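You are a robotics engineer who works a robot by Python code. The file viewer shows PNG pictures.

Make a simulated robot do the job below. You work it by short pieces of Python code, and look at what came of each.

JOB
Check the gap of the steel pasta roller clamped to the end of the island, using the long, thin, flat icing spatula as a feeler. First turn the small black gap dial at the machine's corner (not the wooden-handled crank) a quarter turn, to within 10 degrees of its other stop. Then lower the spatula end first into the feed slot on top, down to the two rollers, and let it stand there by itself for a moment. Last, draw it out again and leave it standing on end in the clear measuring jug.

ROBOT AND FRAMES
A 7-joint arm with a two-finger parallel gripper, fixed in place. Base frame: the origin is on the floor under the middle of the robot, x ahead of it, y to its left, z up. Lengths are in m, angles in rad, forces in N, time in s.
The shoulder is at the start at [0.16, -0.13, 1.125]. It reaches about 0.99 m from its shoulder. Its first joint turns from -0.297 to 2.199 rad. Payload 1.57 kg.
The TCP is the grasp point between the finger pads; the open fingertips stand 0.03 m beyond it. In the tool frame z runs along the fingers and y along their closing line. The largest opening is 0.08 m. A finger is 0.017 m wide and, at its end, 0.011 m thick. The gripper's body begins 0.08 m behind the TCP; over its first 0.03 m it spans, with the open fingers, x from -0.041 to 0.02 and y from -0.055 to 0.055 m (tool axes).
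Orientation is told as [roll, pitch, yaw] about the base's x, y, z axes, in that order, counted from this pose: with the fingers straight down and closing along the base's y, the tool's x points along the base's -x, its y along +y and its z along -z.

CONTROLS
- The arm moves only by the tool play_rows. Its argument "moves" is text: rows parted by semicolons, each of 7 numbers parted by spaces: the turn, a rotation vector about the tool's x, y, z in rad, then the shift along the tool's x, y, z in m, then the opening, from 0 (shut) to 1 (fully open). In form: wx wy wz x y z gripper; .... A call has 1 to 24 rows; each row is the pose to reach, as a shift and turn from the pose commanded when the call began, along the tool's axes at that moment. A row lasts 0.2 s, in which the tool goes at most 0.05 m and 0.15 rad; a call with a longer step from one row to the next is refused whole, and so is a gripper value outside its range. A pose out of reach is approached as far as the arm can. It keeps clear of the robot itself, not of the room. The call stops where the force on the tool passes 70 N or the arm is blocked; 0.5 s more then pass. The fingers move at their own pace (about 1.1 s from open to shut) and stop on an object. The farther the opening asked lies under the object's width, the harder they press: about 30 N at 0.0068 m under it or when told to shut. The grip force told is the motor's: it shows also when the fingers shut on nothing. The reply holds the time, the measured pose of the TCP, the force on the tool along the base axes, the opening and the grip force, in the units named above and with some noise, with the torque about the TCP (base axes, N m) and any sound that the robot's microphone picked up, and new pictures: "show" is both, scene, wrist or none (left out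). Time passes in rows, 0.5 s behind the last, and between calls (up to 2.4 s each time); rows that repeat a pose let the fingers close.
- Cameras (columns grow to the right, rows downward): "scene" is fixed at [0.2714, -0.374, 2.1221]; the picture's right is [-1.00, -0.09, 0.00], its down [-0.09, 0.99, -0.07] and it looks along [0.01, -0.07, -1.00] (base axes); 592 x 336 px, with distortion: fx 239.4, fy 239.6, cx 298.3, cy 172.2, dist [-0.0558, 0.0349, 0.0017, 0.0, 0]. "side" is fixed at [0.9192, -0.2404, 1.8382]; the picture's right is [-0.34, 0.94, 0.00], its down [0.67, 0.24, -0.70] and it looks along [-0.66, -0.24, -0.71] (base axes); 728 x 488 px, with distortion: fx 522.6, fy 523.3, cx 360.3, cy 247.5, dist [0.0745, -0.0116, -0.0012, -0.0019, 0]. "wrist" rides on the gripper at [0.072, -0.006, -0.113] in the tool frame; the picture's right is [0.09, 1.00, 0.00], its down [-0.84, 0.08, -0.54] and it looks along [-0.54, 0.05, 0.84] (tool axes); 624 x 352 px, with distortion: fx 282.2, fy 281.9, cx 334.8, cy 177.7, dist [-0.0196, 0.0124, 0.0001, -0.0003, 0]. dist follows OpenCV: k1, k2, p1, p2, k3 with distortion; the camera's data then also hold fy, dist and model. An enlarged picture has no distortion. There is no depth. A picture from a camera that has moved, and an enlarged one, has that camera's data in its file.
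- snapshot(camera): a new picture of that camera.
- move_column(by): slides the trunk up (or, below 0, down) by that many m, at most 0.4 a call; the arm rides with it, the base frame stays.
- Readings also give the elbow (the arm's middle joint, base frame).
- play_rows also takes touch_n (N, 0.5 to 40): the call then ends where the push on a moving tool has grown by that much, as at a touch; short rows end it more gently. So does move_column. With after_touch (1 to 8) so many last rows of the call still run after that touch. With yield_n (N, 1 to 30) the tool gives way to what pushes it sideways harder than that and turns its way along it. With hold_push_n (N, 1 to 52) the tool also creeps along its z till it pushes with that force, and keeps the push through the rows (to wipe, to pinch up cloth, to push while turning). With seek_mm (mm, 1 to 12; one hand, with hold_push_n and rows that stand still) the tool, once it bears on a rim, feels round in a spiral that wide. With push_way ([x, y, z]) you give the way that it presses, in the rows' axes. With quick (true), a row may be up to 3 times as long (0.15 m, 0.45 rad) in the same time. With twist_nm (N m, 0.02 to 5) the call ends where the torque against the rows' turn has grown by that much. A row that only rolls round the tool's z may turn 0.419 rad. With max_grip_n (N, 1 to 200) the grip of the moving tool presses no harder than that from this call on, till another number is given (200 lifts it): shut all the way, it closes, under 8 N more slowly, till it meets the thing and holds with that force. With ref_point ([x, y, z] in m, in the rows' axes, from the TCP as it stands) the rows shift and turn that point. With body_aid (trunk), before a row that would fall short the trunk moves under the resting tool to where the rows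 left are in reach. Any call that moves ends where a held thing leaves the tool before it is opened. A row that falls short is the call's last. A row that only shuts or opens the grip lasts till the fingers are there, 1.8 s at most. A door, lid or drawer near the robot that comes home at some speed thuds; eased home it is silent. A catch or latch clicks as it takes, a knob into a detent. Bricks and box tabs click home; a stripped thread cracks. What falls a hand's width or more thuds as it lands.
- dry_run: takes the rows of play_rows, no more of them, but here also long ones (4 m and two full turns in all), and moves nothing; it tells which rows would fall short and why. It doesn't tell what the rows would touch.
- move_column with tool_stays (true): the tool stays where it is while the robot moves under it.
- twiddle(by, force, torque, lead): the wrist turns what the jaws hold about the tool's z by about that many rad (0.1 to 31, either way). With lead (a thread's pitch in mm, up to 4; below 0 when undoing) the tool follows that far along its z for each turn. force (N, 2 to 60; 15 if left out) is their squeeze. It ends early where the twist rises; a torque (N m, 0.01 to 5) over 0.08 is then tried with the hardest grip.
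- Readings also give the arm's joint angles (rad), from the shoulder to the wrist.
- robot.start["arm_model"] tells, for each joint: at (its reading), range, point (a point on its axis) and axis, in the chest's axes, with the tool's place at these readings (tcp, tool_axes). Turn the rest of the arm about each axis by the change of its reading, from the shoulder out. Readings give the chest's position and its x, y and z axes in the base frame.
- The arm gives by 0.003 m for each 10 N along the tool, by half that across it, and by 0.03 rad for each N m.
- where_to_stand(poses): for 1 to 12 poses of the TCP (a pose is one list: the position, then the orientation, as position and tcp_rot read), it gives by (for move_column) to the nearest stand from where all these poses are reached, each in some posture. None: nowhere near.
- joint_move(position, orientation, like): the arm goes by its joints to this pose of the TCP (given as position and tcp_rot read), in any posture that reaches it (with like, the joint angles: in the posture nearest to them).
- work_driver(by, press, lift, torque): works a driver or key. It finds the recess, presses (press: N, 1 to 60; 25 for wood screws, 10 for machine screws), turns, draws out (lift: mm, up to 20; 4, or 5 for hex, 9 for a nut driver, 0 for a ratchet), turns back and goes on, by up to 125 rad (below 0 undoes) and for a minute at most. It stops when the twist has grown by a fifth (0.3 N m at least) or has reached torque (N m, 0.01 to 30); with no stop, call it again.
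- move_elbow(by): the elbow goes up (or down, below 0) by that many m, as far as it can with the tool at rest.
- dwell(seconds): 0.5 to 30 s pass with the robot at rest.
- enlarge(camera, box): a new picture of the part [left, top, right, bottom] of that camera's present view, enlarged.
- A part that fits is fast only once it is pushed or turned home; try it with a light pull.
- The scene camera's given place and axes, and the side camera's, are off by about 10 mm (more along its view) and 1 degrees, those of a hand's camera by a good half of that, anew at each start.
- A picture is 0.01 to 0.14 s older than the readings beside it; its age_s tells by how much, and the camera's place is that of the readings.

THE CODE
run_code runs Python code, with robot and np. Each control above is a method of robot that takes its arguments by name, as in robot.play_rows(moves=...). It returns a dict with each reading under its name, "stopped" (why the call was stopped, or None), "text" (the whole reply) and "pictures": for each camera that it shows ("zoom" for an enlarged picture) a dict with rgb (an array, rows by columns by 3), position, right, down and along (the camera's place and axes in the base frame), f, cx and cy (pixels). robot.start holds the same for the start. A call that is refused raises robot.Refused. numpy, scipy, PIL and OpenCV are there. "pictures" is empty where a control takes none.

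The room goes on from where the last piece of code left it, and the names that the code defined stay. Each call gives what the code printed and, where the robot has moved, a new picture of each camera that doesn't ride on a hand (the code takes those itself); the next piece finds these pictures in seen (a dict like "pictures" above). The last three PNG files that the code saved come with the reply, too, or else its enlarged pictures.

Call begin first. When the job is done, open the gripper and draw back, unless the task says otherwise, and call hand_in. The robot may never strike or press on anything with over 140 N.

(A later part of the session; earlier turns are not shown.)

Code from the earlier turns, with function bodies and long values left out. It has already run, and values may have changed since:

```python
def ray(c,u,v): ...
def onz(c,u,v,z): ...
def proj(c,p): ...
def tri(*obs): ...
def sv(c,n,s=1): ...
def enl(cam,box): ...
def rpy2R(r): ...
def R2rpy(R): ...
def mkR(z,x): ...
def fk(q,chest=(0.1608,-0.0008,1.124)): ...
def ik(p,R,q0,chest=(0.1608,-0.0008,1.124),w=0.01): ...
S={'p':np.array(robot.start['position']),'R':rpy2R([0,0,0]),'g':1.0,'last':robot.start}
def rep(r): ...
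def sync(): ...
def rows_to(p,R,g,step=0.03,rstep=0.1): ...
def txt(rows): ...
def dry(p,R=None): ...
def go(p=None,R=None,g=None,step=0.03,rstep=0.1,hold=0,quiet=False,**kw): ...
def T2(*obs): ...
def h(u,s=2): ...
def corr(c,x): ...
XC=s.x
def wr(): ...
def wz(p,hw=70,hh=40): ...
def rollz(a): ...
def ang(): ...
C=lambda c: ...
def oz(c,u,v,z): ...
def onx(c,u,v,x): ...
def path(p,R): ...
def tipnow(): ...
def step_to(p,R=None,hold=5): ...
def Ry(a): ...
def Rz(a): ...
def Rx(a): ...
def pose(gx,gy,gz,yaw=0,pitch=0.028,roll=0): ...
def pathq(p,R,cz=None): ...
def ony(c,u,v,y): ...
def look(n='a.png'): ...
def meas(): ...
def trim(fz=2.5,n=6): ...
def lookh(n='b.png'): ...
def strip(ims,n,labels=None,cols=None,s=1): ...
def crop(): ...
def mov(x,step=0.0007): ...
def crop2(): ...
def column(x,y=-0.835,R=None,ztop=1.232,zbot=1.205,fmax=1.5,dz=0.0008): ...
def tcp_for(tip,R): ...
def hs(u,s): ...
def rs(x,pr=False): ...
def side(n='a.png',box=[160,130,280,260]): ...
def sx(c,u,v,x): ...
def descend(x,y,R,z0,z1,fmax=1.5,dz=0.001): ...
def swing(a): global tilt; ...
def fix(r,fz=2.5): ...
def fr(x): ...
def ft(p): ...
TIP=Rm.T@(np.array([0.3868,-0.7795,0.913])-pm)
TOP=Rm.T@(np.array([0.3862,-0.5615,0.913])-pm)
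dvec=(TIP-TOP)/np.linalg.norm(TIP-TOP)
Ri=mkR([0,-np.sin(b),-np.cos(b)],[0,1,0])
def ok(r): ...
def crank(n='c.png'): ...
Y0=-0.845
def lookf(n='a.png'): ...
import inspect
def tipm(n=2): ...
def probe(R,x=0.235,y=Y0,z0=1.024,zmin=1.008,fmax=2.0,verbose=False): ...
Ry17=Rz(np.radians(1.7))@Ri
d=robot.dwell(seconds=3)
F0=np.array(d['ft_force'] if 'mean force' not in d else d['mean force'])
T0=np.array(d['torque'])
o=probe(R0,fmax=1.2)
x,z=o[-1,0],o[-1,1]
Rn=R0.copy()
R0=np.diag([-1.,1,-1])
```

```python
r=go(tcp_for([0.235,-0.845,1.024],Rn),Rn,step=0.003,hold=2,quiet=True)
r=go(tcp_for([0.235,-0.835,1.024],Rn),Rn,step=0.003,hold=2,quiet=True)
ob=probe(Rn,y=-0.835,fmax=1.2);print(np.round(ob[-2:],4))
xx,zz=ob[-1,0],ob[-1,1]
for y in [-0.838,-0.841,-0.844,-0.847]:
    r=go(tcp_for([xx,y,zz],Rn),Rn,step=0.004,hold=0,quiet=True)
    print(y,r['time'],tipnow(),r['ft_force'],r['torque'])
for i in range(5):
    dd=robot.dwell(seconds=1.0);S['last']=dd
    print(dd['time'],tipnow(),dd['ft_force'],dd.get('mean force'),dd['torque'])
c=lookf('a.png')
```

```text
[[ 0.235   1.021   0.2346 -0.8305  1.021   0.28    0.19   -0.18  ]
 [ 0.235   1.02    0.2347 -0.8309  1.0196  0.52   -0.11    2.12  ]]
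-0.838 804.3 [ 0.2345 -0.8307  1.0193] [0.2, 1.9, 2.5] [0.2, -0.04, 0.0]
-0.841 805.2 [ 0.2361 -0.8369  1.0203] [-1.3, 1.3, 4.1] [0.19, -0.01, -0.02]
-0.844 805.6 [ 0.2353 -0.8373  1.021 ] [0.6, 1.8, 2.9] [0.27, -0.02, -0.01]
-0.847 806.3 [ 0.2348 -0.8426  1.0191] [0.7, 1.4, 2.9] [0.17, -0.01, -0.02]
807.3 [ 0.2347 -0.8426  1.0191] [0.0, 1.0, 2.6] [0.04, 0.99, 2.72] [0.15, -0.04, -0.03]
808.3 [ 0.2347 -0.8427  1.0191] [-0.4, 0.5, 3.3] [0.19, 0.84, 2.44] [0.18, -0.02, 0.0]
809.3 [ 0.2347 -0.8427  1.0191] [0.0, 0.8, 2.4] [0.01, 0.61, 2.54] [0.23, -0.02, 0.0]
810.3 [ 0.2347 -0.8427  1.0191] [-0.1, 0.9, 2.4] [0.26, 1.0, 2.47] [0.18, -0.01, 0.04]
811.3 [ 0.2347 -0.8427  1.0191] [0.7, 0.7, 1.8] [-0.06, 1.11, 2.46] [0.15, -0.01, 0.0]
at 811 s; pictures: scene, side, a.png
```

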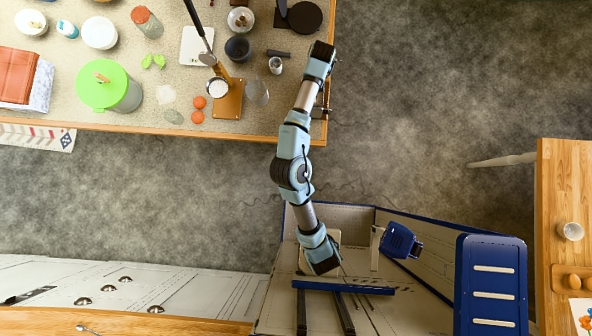

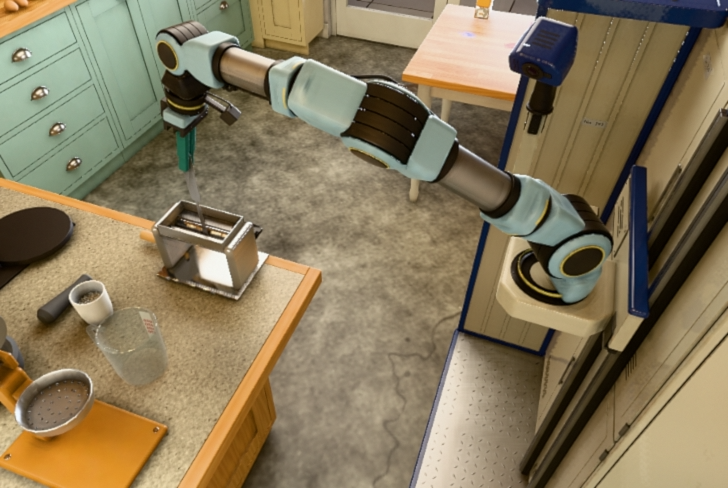

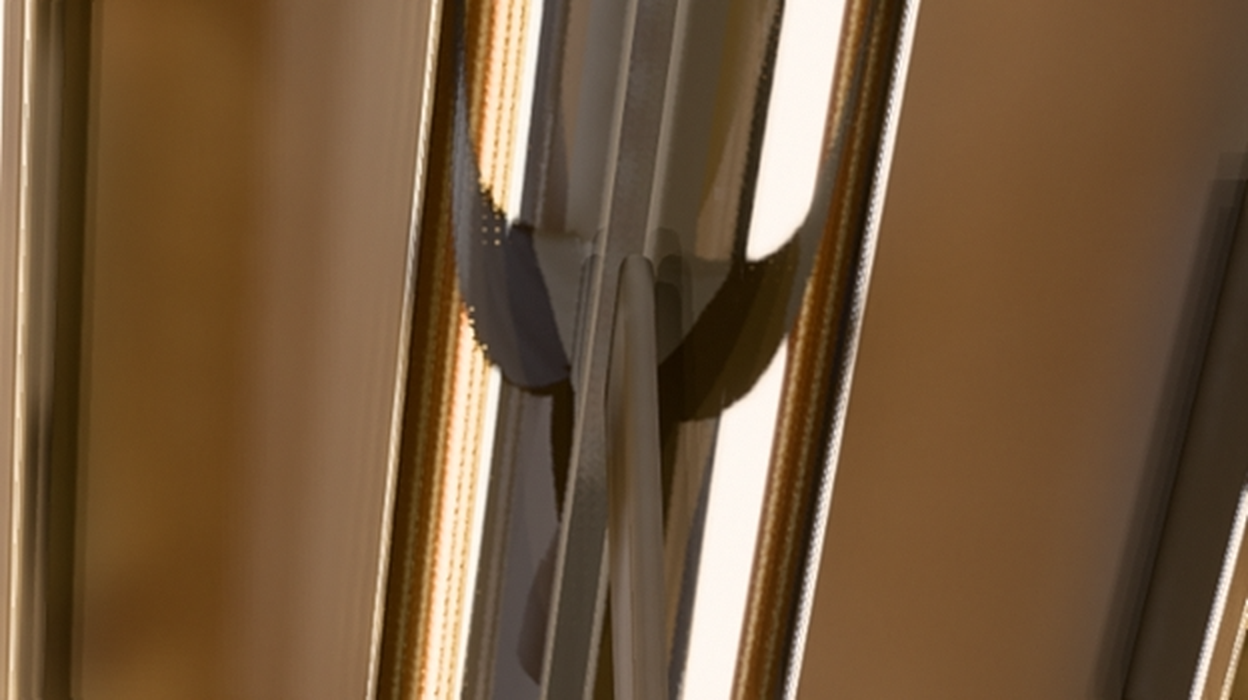

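```python
r=go(tcp_for([0.235,-0.845,1.026],Rn),Rn,step=0.003,hold=1,quiet=True)
r=go(tcp_for([0.235,-0.845,1.038],Rn),Rn,step=0.005,hold=1,quiet=True)
r=go(tcp_for([0.235,-0.797,1.038],Rn),Rn,step=0.01,hold=3,quiet=True);print(tipnow(),r['mean force'],r['torque'])
for y in np.arange(-0.796,-0.772,0.001):
    r=go(tcp_for([0.235,y,1.038],Rn),Rn,step=0.003,hold=3,quiet=True);print(round(y,4),tipnow(),r['mean force'],r['torque'])
    if r['mean force'][1]<-0.7: break
s=side('b.png',[170,120,300,260]); w=wr(); sv(w,'w.png',2)
```

```text
[ 0.2348 -0.7929  1.0352] [-0.13, 0.24, -0.3] [-0.04, 0.01, 0.02]
-0.796 [ 0.2344 -0.7927  1.036 ] [0.05, 0.03, -0.39] [-0.01, -0.02, -0.02]
-0.795 [ 0.2336 -0.7909  1.0352] [0.02, 0.21, -0.21] [-0.03, -0.01, 0.01]
-0.794 [ 0.2336 -0.7909  1.0351] [0.24, -0.18, -0.16] [0.0, -0.01, -0.01]
-0.793 [ 0.2346 -0.7911  1.035 ] [0.3, 0.21, -0.21] [-0.02, 0.02, 0.03]
-0.792 [ 0.2332 -0.7884  1.036 ] [0.04, -0.06, -0.32] [0.04, 0.02, 0.01]
-0.791 [ 0.2347 -0.7865  1.0369] [0.02, 0.23, -0.47] [0.03, -0.03, -0.01]
-0.79 [ 0.2355 -0.7857  1.0373] [-0.11, 0.01, -0.52] [-0.02, 0.0, 0.02]
-0.789 [ 0.2352 -0.7835  1.0365] [0.06, 0.26, -0.15] [0.03, -0.01, -0.01]
-0.788 [ 0.2341 -0.7846  1.0374] [0.1, 0.18, -0.56] [-0.01, 0.0, -0.01]
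-0.787 [ 0.2346 -0.7835  1.0373] [0.23, 0.4, -0.33] [-0.01, -0.01, -0.02]
-0.786 [ 0.2356 -0.7818  1.0375] [-0.15, 0.07, -0.44] [-0.02, 0.05, 0.02]
-0.785 [ 0.2359 -0.7804  1.0377] [0.23, 0.01, -0.37] [0.06, 0.05, -0.02]
-0.784 [ 0.2359 -0.7804  1.0376] [-0.15, -0.04, -0.42] [0.0, -0.01, 0.03]
-0.783 [ 0.2356 -0.7783  1.0374] [0.33, 0.1, -0.8] [0.03, 0.0, 0.02]
-0.782 [ 0.2364 -0.7777  1.037 ] [0.12, -0.06, -0.54] [0.0, 0.05, -0.02]
-0.781 [ 0.236  -0.7774  1.037 ] [0.19, 0.76, -0.5] [-0.04, 0.01, 0.02]
-0.78 [ 0.2343 -0.7784  1.037 ] [0.27, -1.35, -0.26] [-0.32, -0.04, 0.01]
at 830 s; pictures: scene, side, b.png, w.png
```

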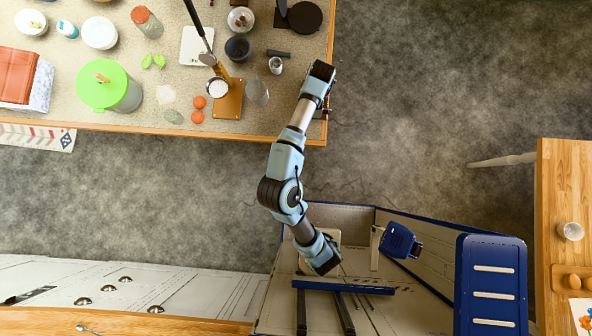

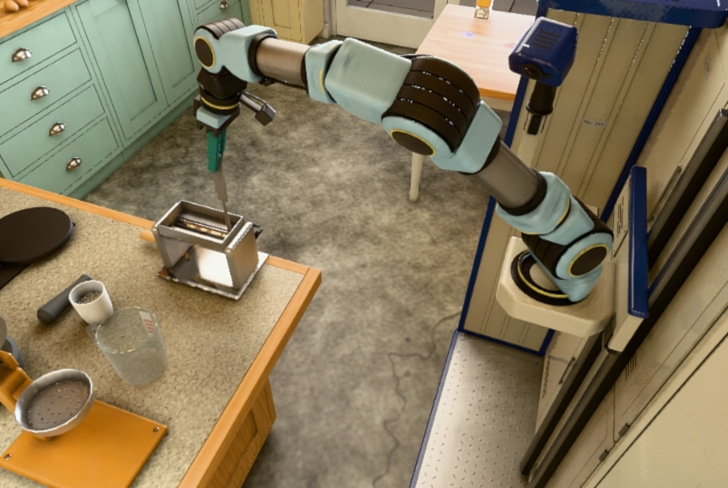

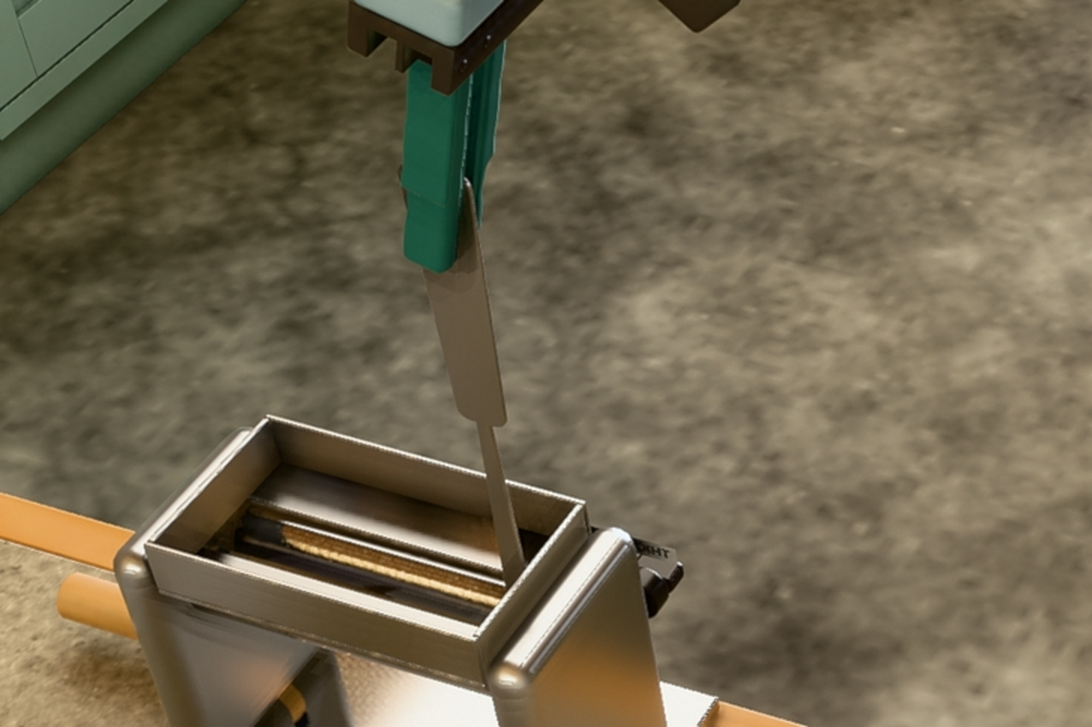

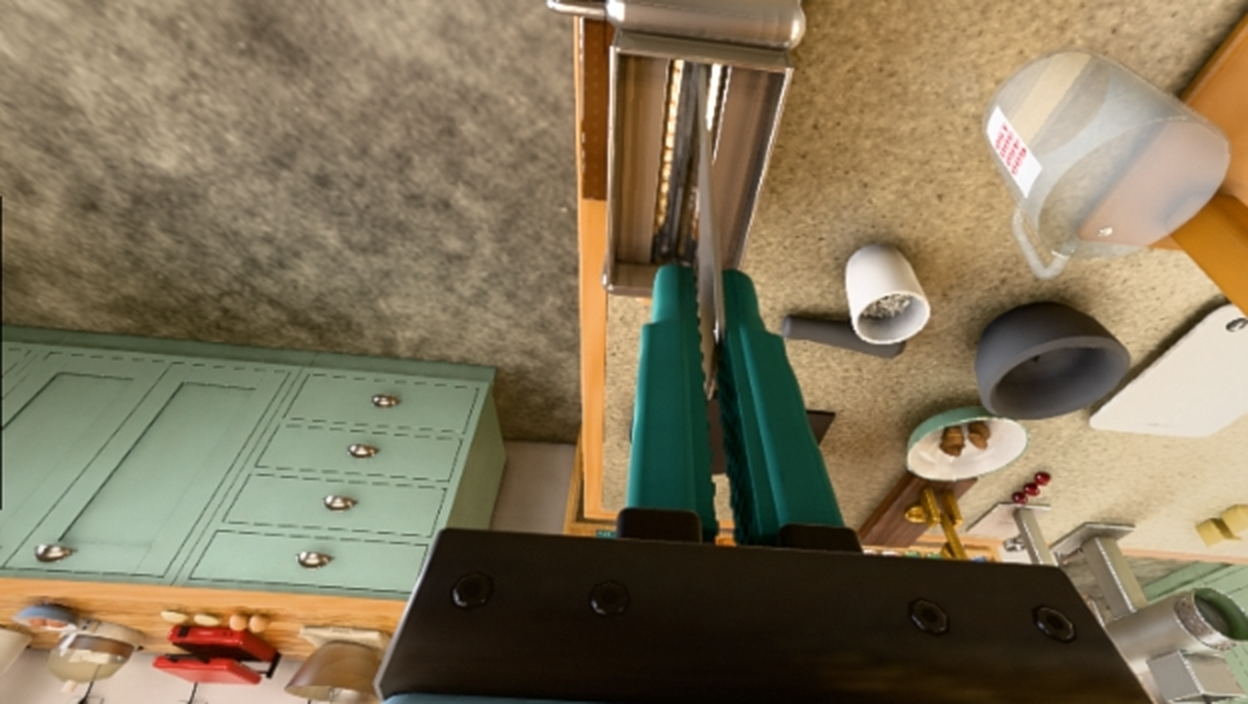

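```python
r=go(tcp_for([0.235,-0.800,1.038],Rn),Rn,step=0.005,hold=3,quiet=True);print(tipnow(),r['mean force'],r['torque'])
r=go(tcp_for([0.235,-0.800,1.075],Rn),Rn,step=0.01,hold=3,quiet=True);print(tipnow(),r['mean force'],r['torque'])
s1=side('a.png',[160,110,265,180]); s2=side('b.png',[170,155,275,225])
print(TIP,TOP,dvec, r['position'], rpy2R(r['tcp_rot'])@dvec)
```

```text
[ 0.2328 -0.7943  1.037 ] [-0.23, -0.28, -0.41] [0.03, 0.0, 0.0]
[ 0.234  -0.7967  1.0745] [-0.19, 0.76, -0.34] [-0.03, 0.02, 0.01]
[0.0526 0.001  0.2039] [-0.0043  0.001  -0.0065] [0.2613 0.     0.9653] [0.2332, -0.7945, 1.2851] [-0.001   0.0013 -1.    ]
at 833 s; pictures: scene, side, a.png, b.png
```

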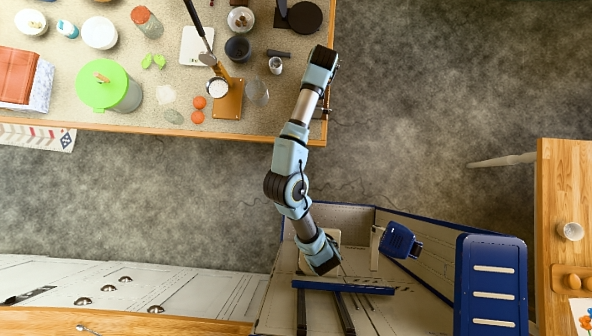

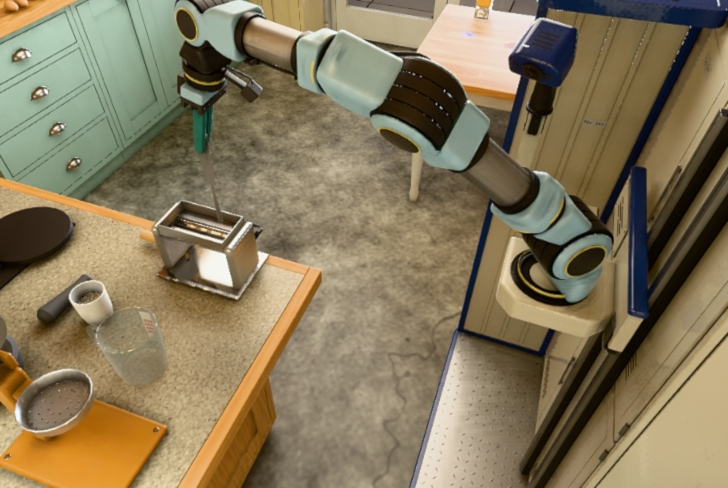

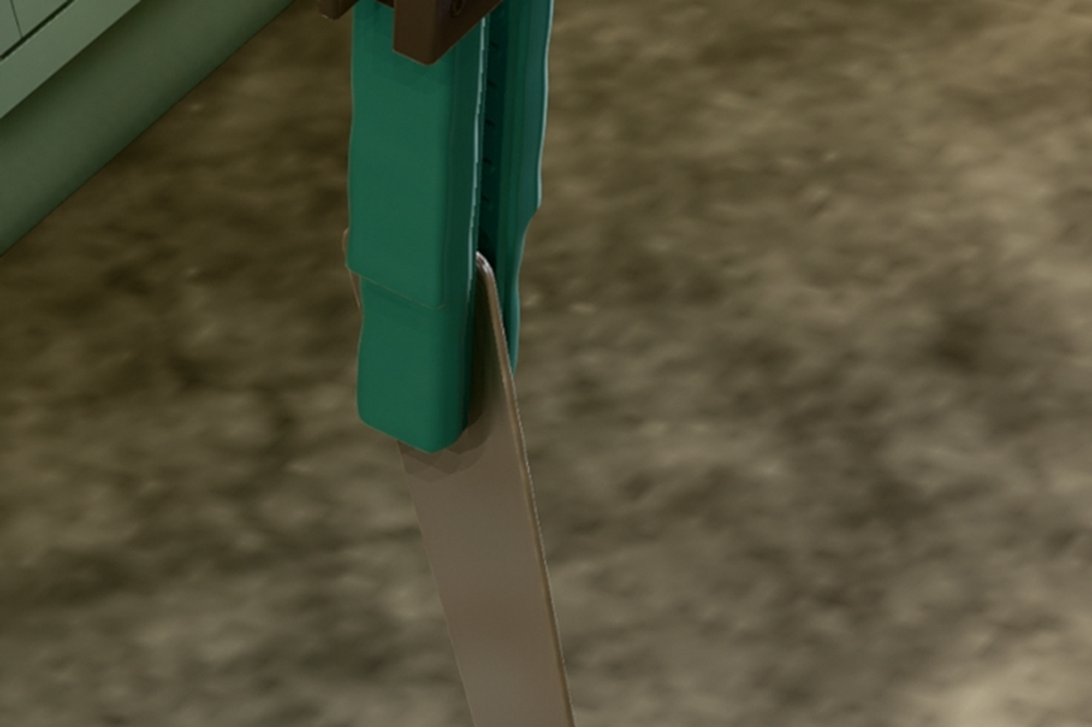

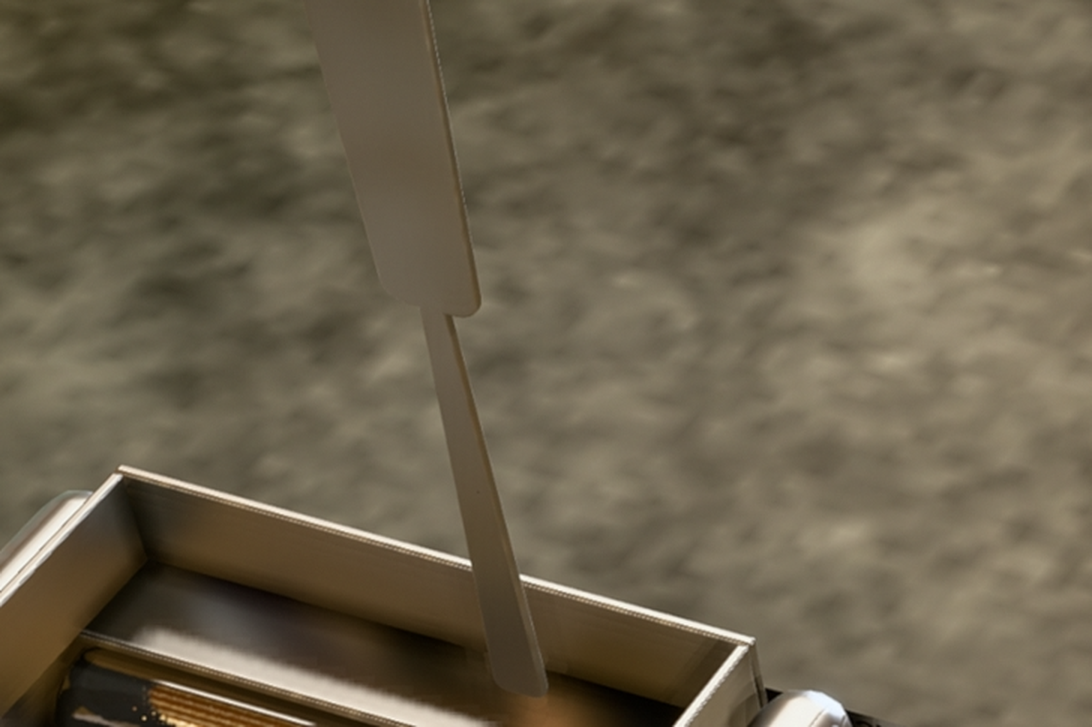

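```python
xp=0.2355
pts={'top L':(s1,343,240),'top R':(s1,490,268),'topedge R':(s1,478,254),'mid L':(s1,470,720),'mid R':(s1,570,720),
'sh L':(s2,380,280),'sh R':(s2,477,295),'neck L':(s2,420,308),'neck R':(s2,447,316),'end L':(s2,491,670),'end R':(s2,543,678),'end C':(s2,520,694),
'h mid L':(s2,460,500),'h mid R':(s2,493,500),
}
for k,(c_,u,v) in pts.items(): print(k,np.round(sx(c_,u,v,xp),4))
print('rim corner -x near',sx(s2,752,641,0.191),'far',sx(s2,121,468,0.191))
```

```text
top L [ 0.2355 -0.815   1.2841]
top R [ 0.2355 -0.7849  1.2856]
topedge R [ 0.2355 -0.7868  1.288 ]
mid L [ 0.2355 -0.8123  1.1786]
mid R [ 0.2355 -0.7892  1.1852]
sh L [ 0.2355 -0.8114  1.1735]
sh R [ 0.2355 -0.7897  1.1761]
neck L [ 0.2355 -0.8036  1.169 ]
neck R [ 0.2355 -0.7977  1.1687]
end L [ 0.2355 -0.8068  1.0749]
end R [ 0.2355 -0.7944  1.0768]
end C [ 0.2355 -0.801   1.0703]
h mid L [ 0.2355 -0.8047  1.1207]
h mid R [ 0.2355 -0.7967  1.1232]
rim corner -x near [ 0.191  -0.7746  1.0564] far [ 0.191  -0.929   1.0566]
at 833 s; pictures: none, as the robot has not moved
```

```python
Rl=Rx(np.radians(-5))@Rn
r=go(tcp_for([0.2352,-0.790,1.06],Rl),Rl,step=0.01,rstep=0.04,hold=2,quiet=True);print(tipnow(),r['mean force'])
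r=go(tcp_for([0.2352,-0.790,1.028],Rl),Rl,step=0.005,hold=2,quiet=True);print(tipnow(),r['mean force'])
r=go(tcp_for([0.2352,-0.790,1.0235],Rl),Rl,step=0.002,hold=3,quiet=True);print(tipnow(),r['mean force'])
for y in np.arange(-0.789,-0.776,0.001):
    r=go(tcp_for([0.2352,y,1.0235],Rl),Rl,step=0.003,hold=4,quiet=True);print(round(y,4),tipnow(),r['mean force'],r['torque'])
    if r['mean force'][1]<-0.6 or r['torque'][0]<-0.1: break
yw=y
```

```text
[ 0.2353 -0.7876  1.0603] [-0.43, 0.28, -0.56]
[ 0.2355 -0.7872  1.0284] [0.09, -0.37, -0.44]
[ 0.2356 -0.7859  1.023 ] [-0.05, -0.25, -0.36]
-0.789 [ 0.2355 -0.786   1.0231] [-0.41, 0.08, -0.52] [-0.01, -0.03, 0.01]
-0.788 [ 0.236  -0.7851  1.0224] [0.33, -0.3, -0.58] [-0.01, -0.02, 0.01]
-0.787 [ 0.2363 -0.7847  1.0225] [-0.17, -0.07, -0.47] [0.01, -0.03, -0.04]
-0.786 [ 0.2345 -0.7818  1.0232] [0.06, 0.25, -0.4] [0.0, -0.02, 0.03]
-0.785 [ 0.2348 -0.7814  1.0233] [0.02, 0.07, -0.74] [0.01, 0.03, -0.01]
-0.784 [ 0.2345 -0.7804  1.0231] [0.04, -0.36, -0.38] [-0.13, -0.02, 0.03]
at 845 s; pictures: scene, side
```

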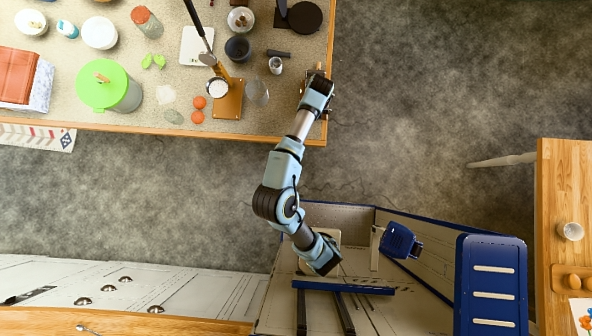

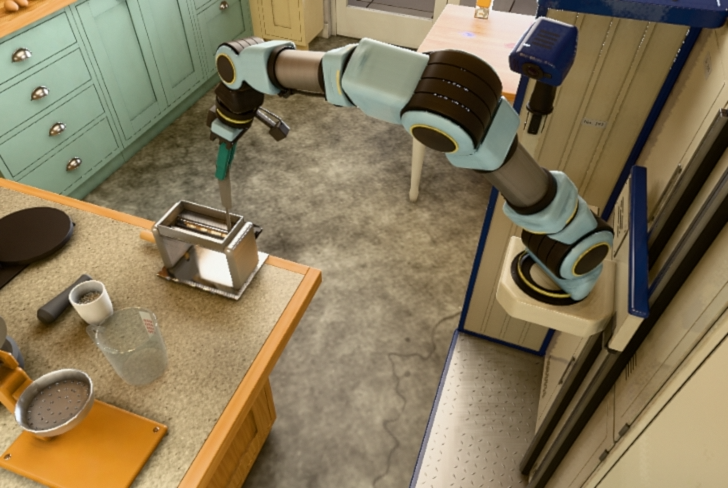

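```python
yc=-0.7843
for z in np.arange(1.0225,1.012,-0.001):
    r=go(tcp_for([0.2352,yc,z],Rl),Rl,step=0.002,hold=4,quiet=True);print(round(z,4),tipnow(),r['mean force'],r['torque'],r['tcp_rot'])
    if r['mean force'][2]>0.8: break
F,T=meas();print(F,T)
w=wr(); sv(w,'w.png',2); c=lookf('a.png'); s=side('b.png',[170,130,300,260])
```

```text
1.0225 [ 0.236  -0.7831  1.0219] [-0.3, -1.07, -0.44] [-0.11, 0.03, 0.01] [0.0, -0.36, -1.562]
1.0215 [ 0.2349 -0.7818  1.0213] [0.32, -1.25, -0.15] [-0.24, -0.1, -0.02] [0.0, -0.357, -1.559]
1.0205 [ 0.2355 -0.7819  1.0205] [-0.17, -1.25, -0.21] [-0.21, -0.04, -0.01] [0.0, -0.357, -1.559]
1.0195 [ 0.2356 -0.7819  1.02  ] [-0.03, -1.01, 0.96] [-0.21, 0.01, 0.01] [-0.001, -0.357, -1.559]
[ 0.1333 -1.7667  0.9   ] [-0.2233  0.01   -0.0133]
at 850 s; pictures: scene, side, w.png, a.png, b.png
```

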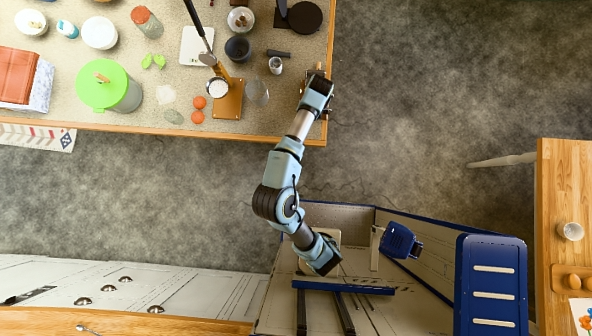

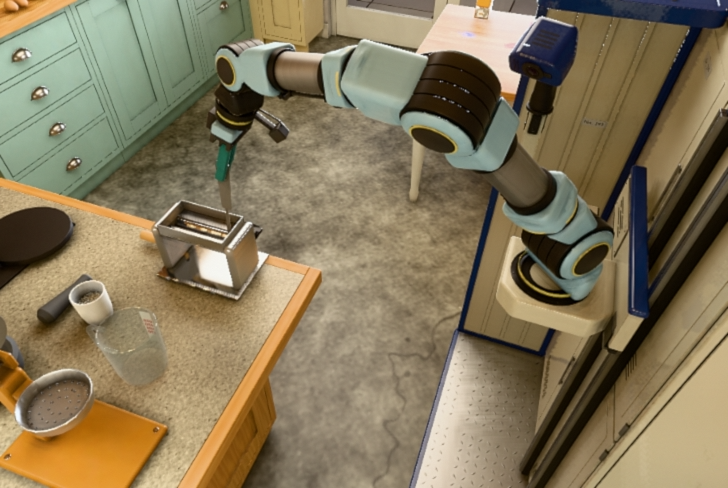

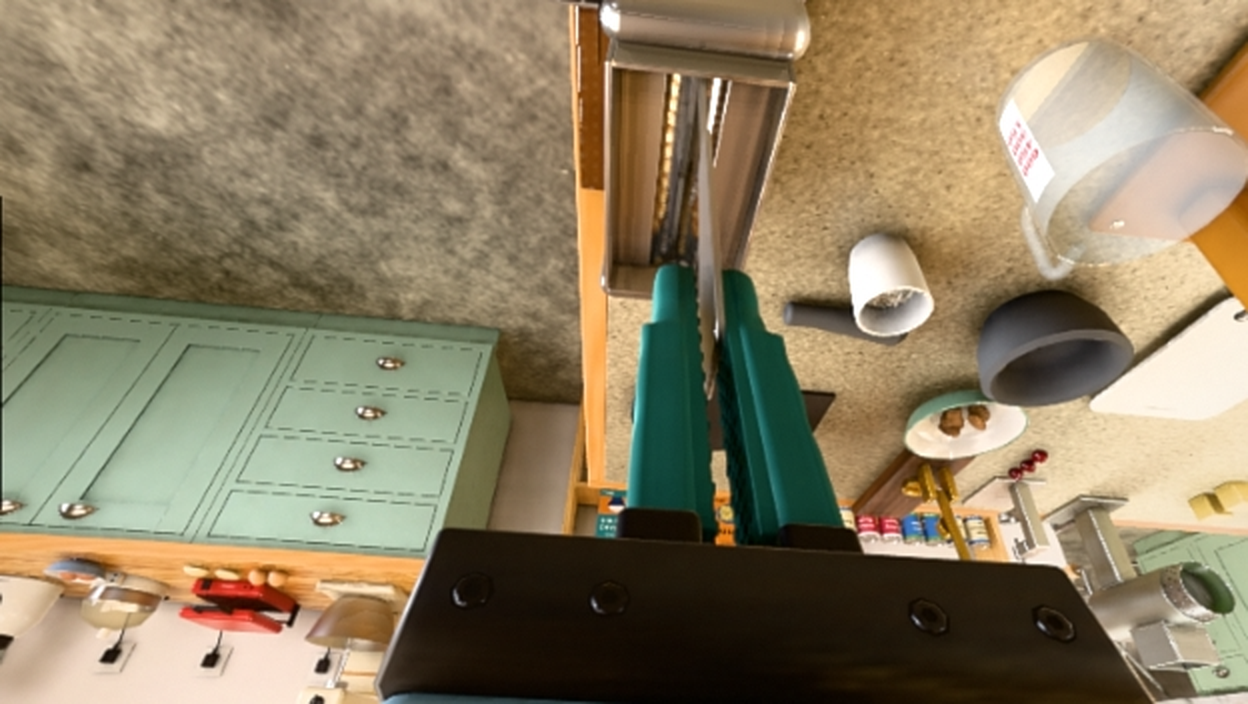

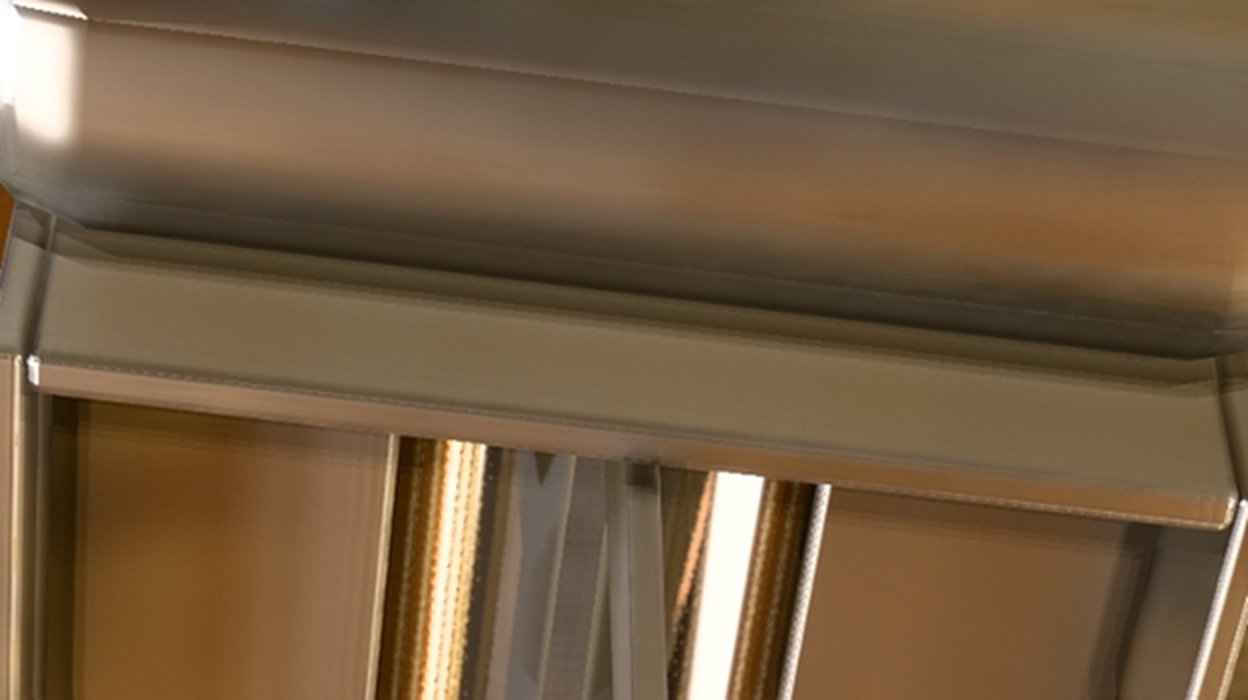

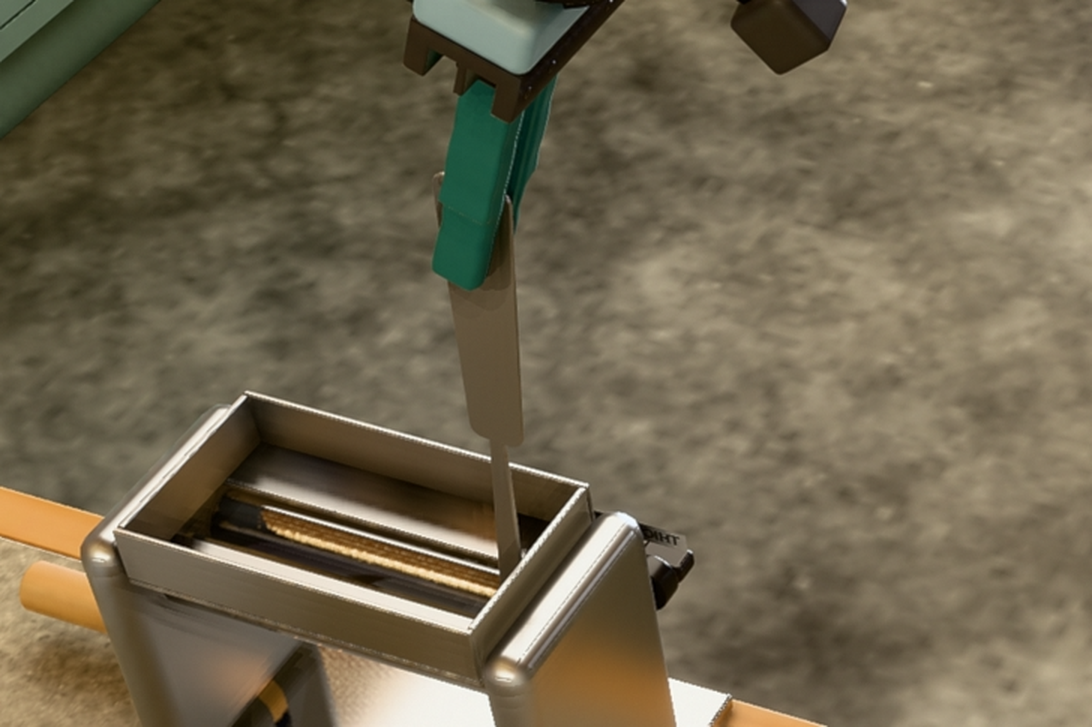

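```python
yc=-0.7850
r=go(tcp_for([0.2352,yc,1.0197],Rl),Rl,step=0.002,hold=5,quiet=True);print(tipnow(),r['mean force'],r['torque'],r['tcp_rot'])
def lookg(n='a.png'):
    c=corr(enl('wrist',[270,100,445,199]),XC);sv(c,n,2);return c
g0=lookg('b.png')
r=go(g=0.0095/0.08,hold=4,quiet=True);print(r['grip_width'],r['mean force'],r['torque'],r['text'][-200:] if 'sound' in r['text'] else '')
g1=lookg('a.png'); s=side('c.png',[170,130,300,260])
```

```text
[ 0.2361 -0.7806  1.0187] [0.29, -0.25, -0.15] [-0.07, -0.07, 0.01] [0.0, -0.351, -1.56]
0.0103 [0.08, 0.1, -0.35] [-0.05, 0.02, 0.02]
at 853 s; pictures: scene, side, b.png, a.png, c.png
```

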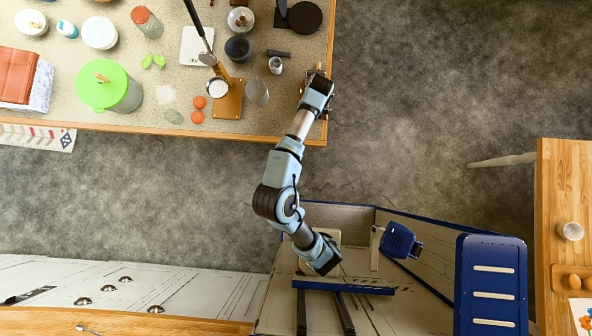

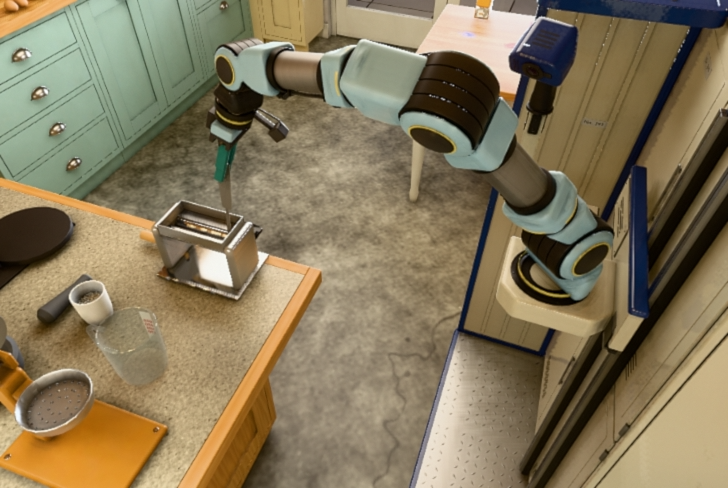

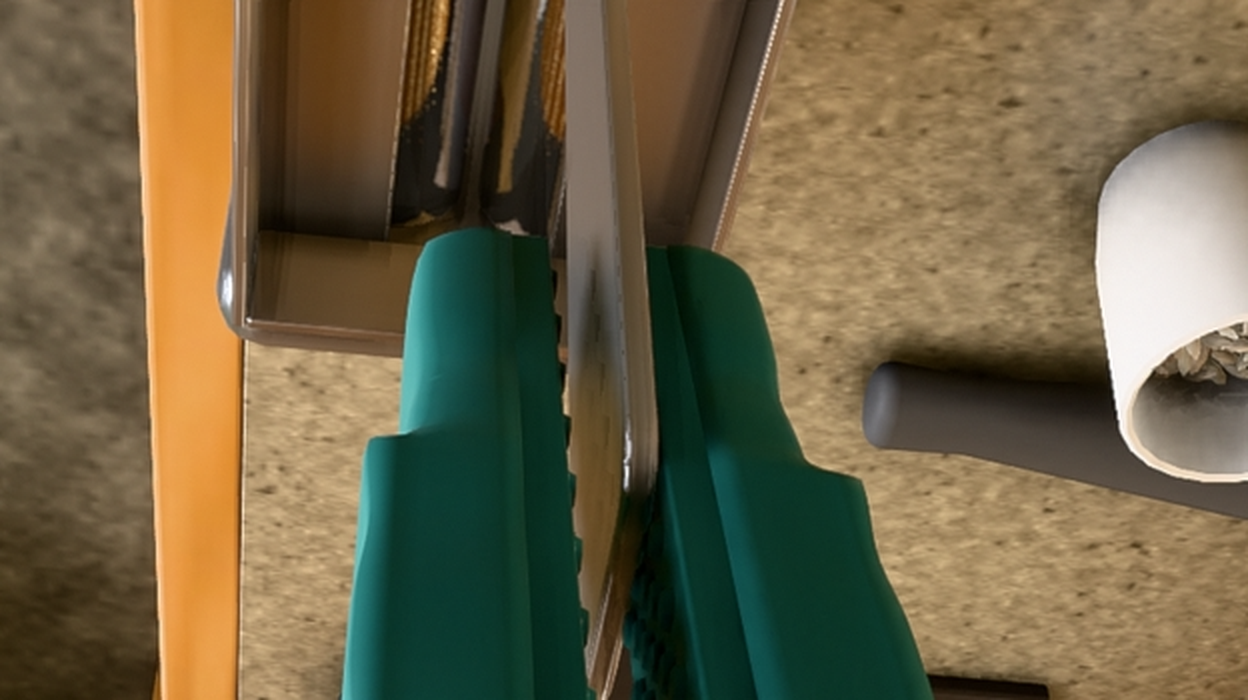

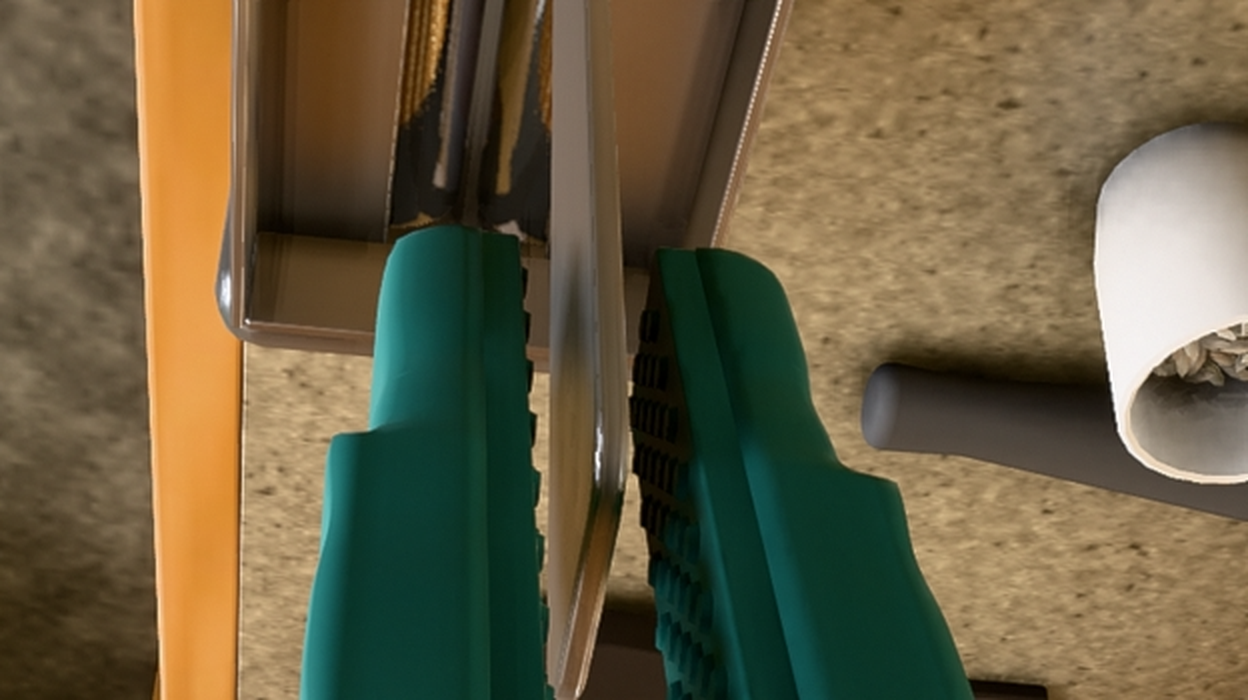

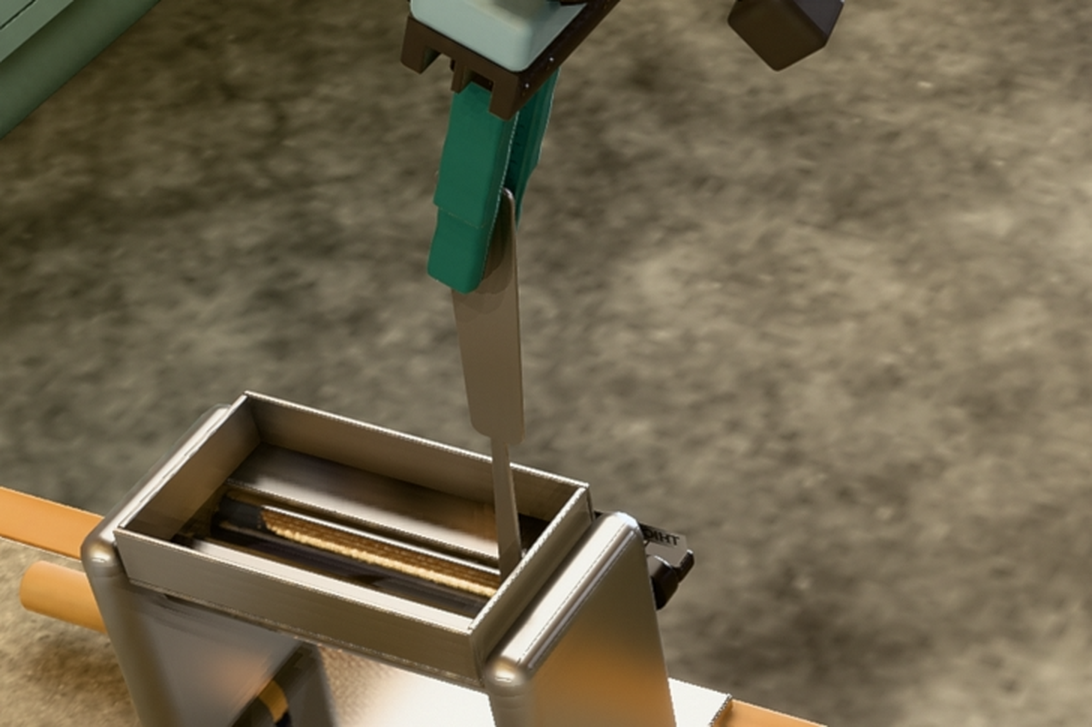

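```python
P0=S['p'].copy()
def gcrop():
    c=enl('wrist',[270,100,445,199]);return c['rgb'][100:300,200:400]
ims=[];labs=[]
for dx in [0.002,0.0005,0.004,0.0025,0.006,0.0045]:
    r=go(P0+[dx,0,0],step=0.0007,hold=3,quiet=True)
    ims.append(gcrop());labs.append('%.1f/%.4f'%(dx*1000,r['position'][0]))
strip(ims,'a.png',labs,3,2)
s=side('c.png',[170,130,300,260])
```

```text
at 862 s; pictures: scene, side, a.png, c.png
```

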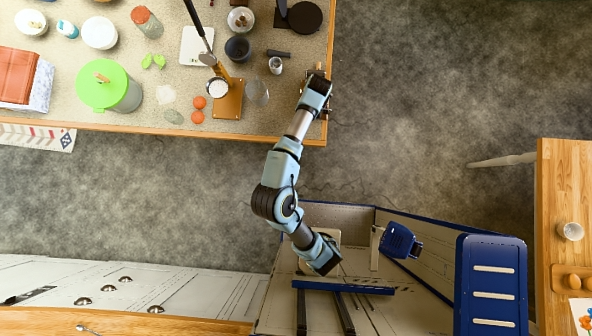

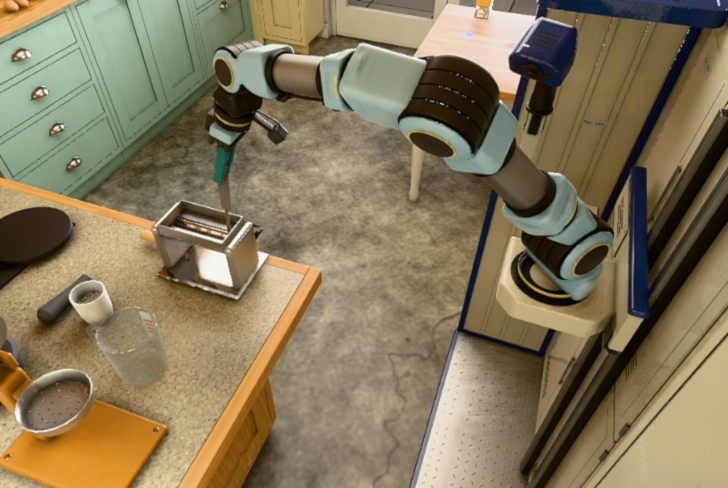

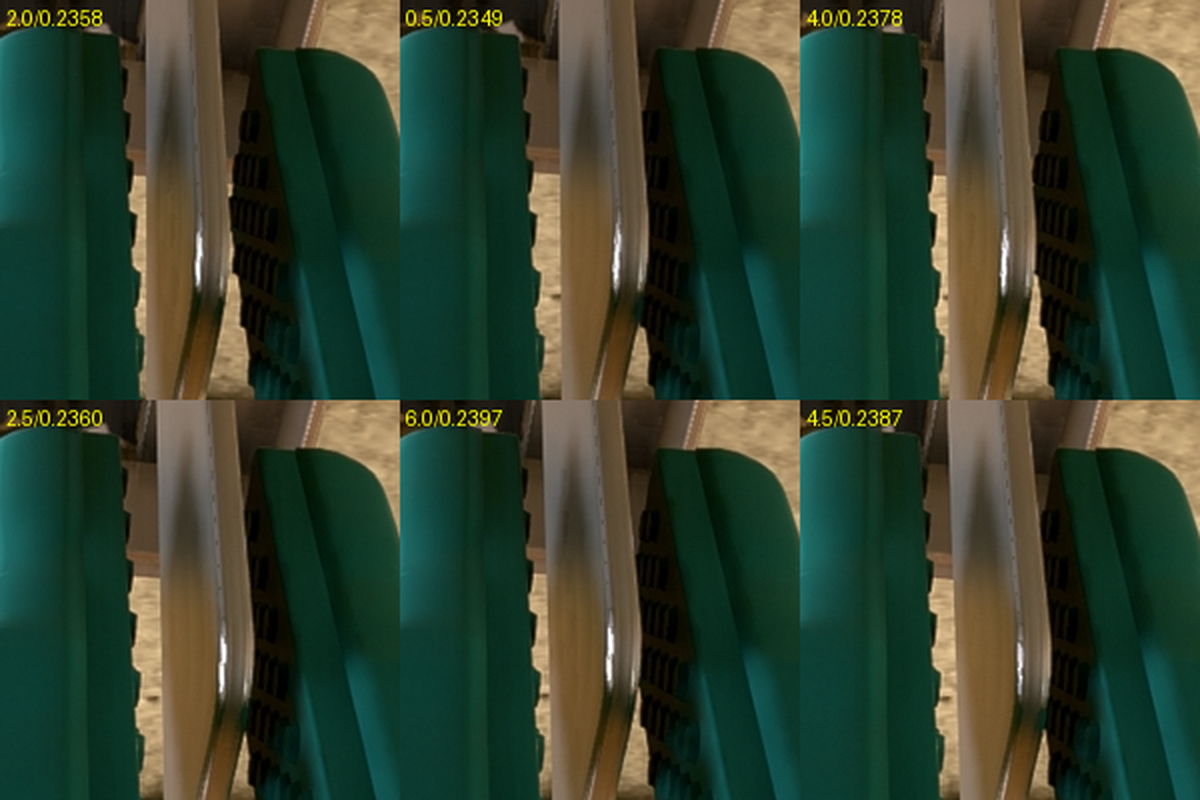

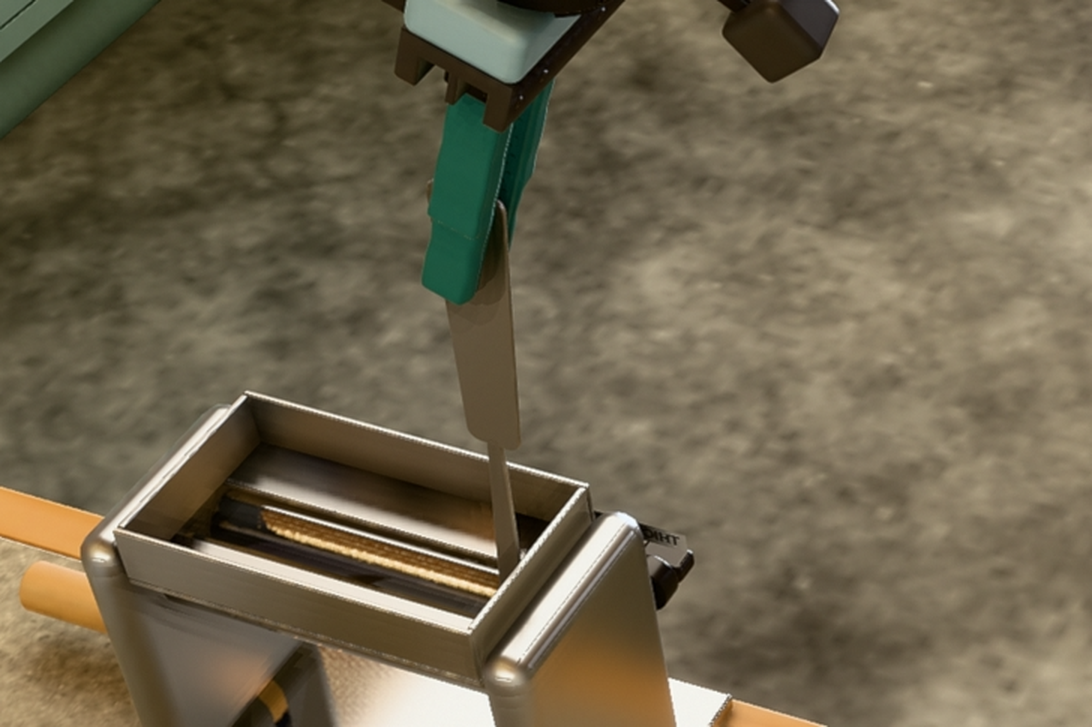

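```python
def gcrop2():
    c=enl('wrist',[270,100,445,199]);return c['rgb'][60:352,130:470]
ims=[];labs=[]
for gw in [0.014,0.018]:
    r=go(g=gw/0.08,hold=4,quiet=True)
    ims.append(gcrop2());labs.append('%.4f t=%.1f'%(r['grip_width'],r['time']))
    r=robot.dwell(seconds=2)
    ims.append(gcrop2());labs.append('%.4f t=%.1f'%(r['grip_width'],r['time']))
strip(ims,'a.png',labs,2,1.7)
s=side('c.png',[170,130,300,260])
```

```text
at 869 s; pictures: scene, side, a.png, c.png
```

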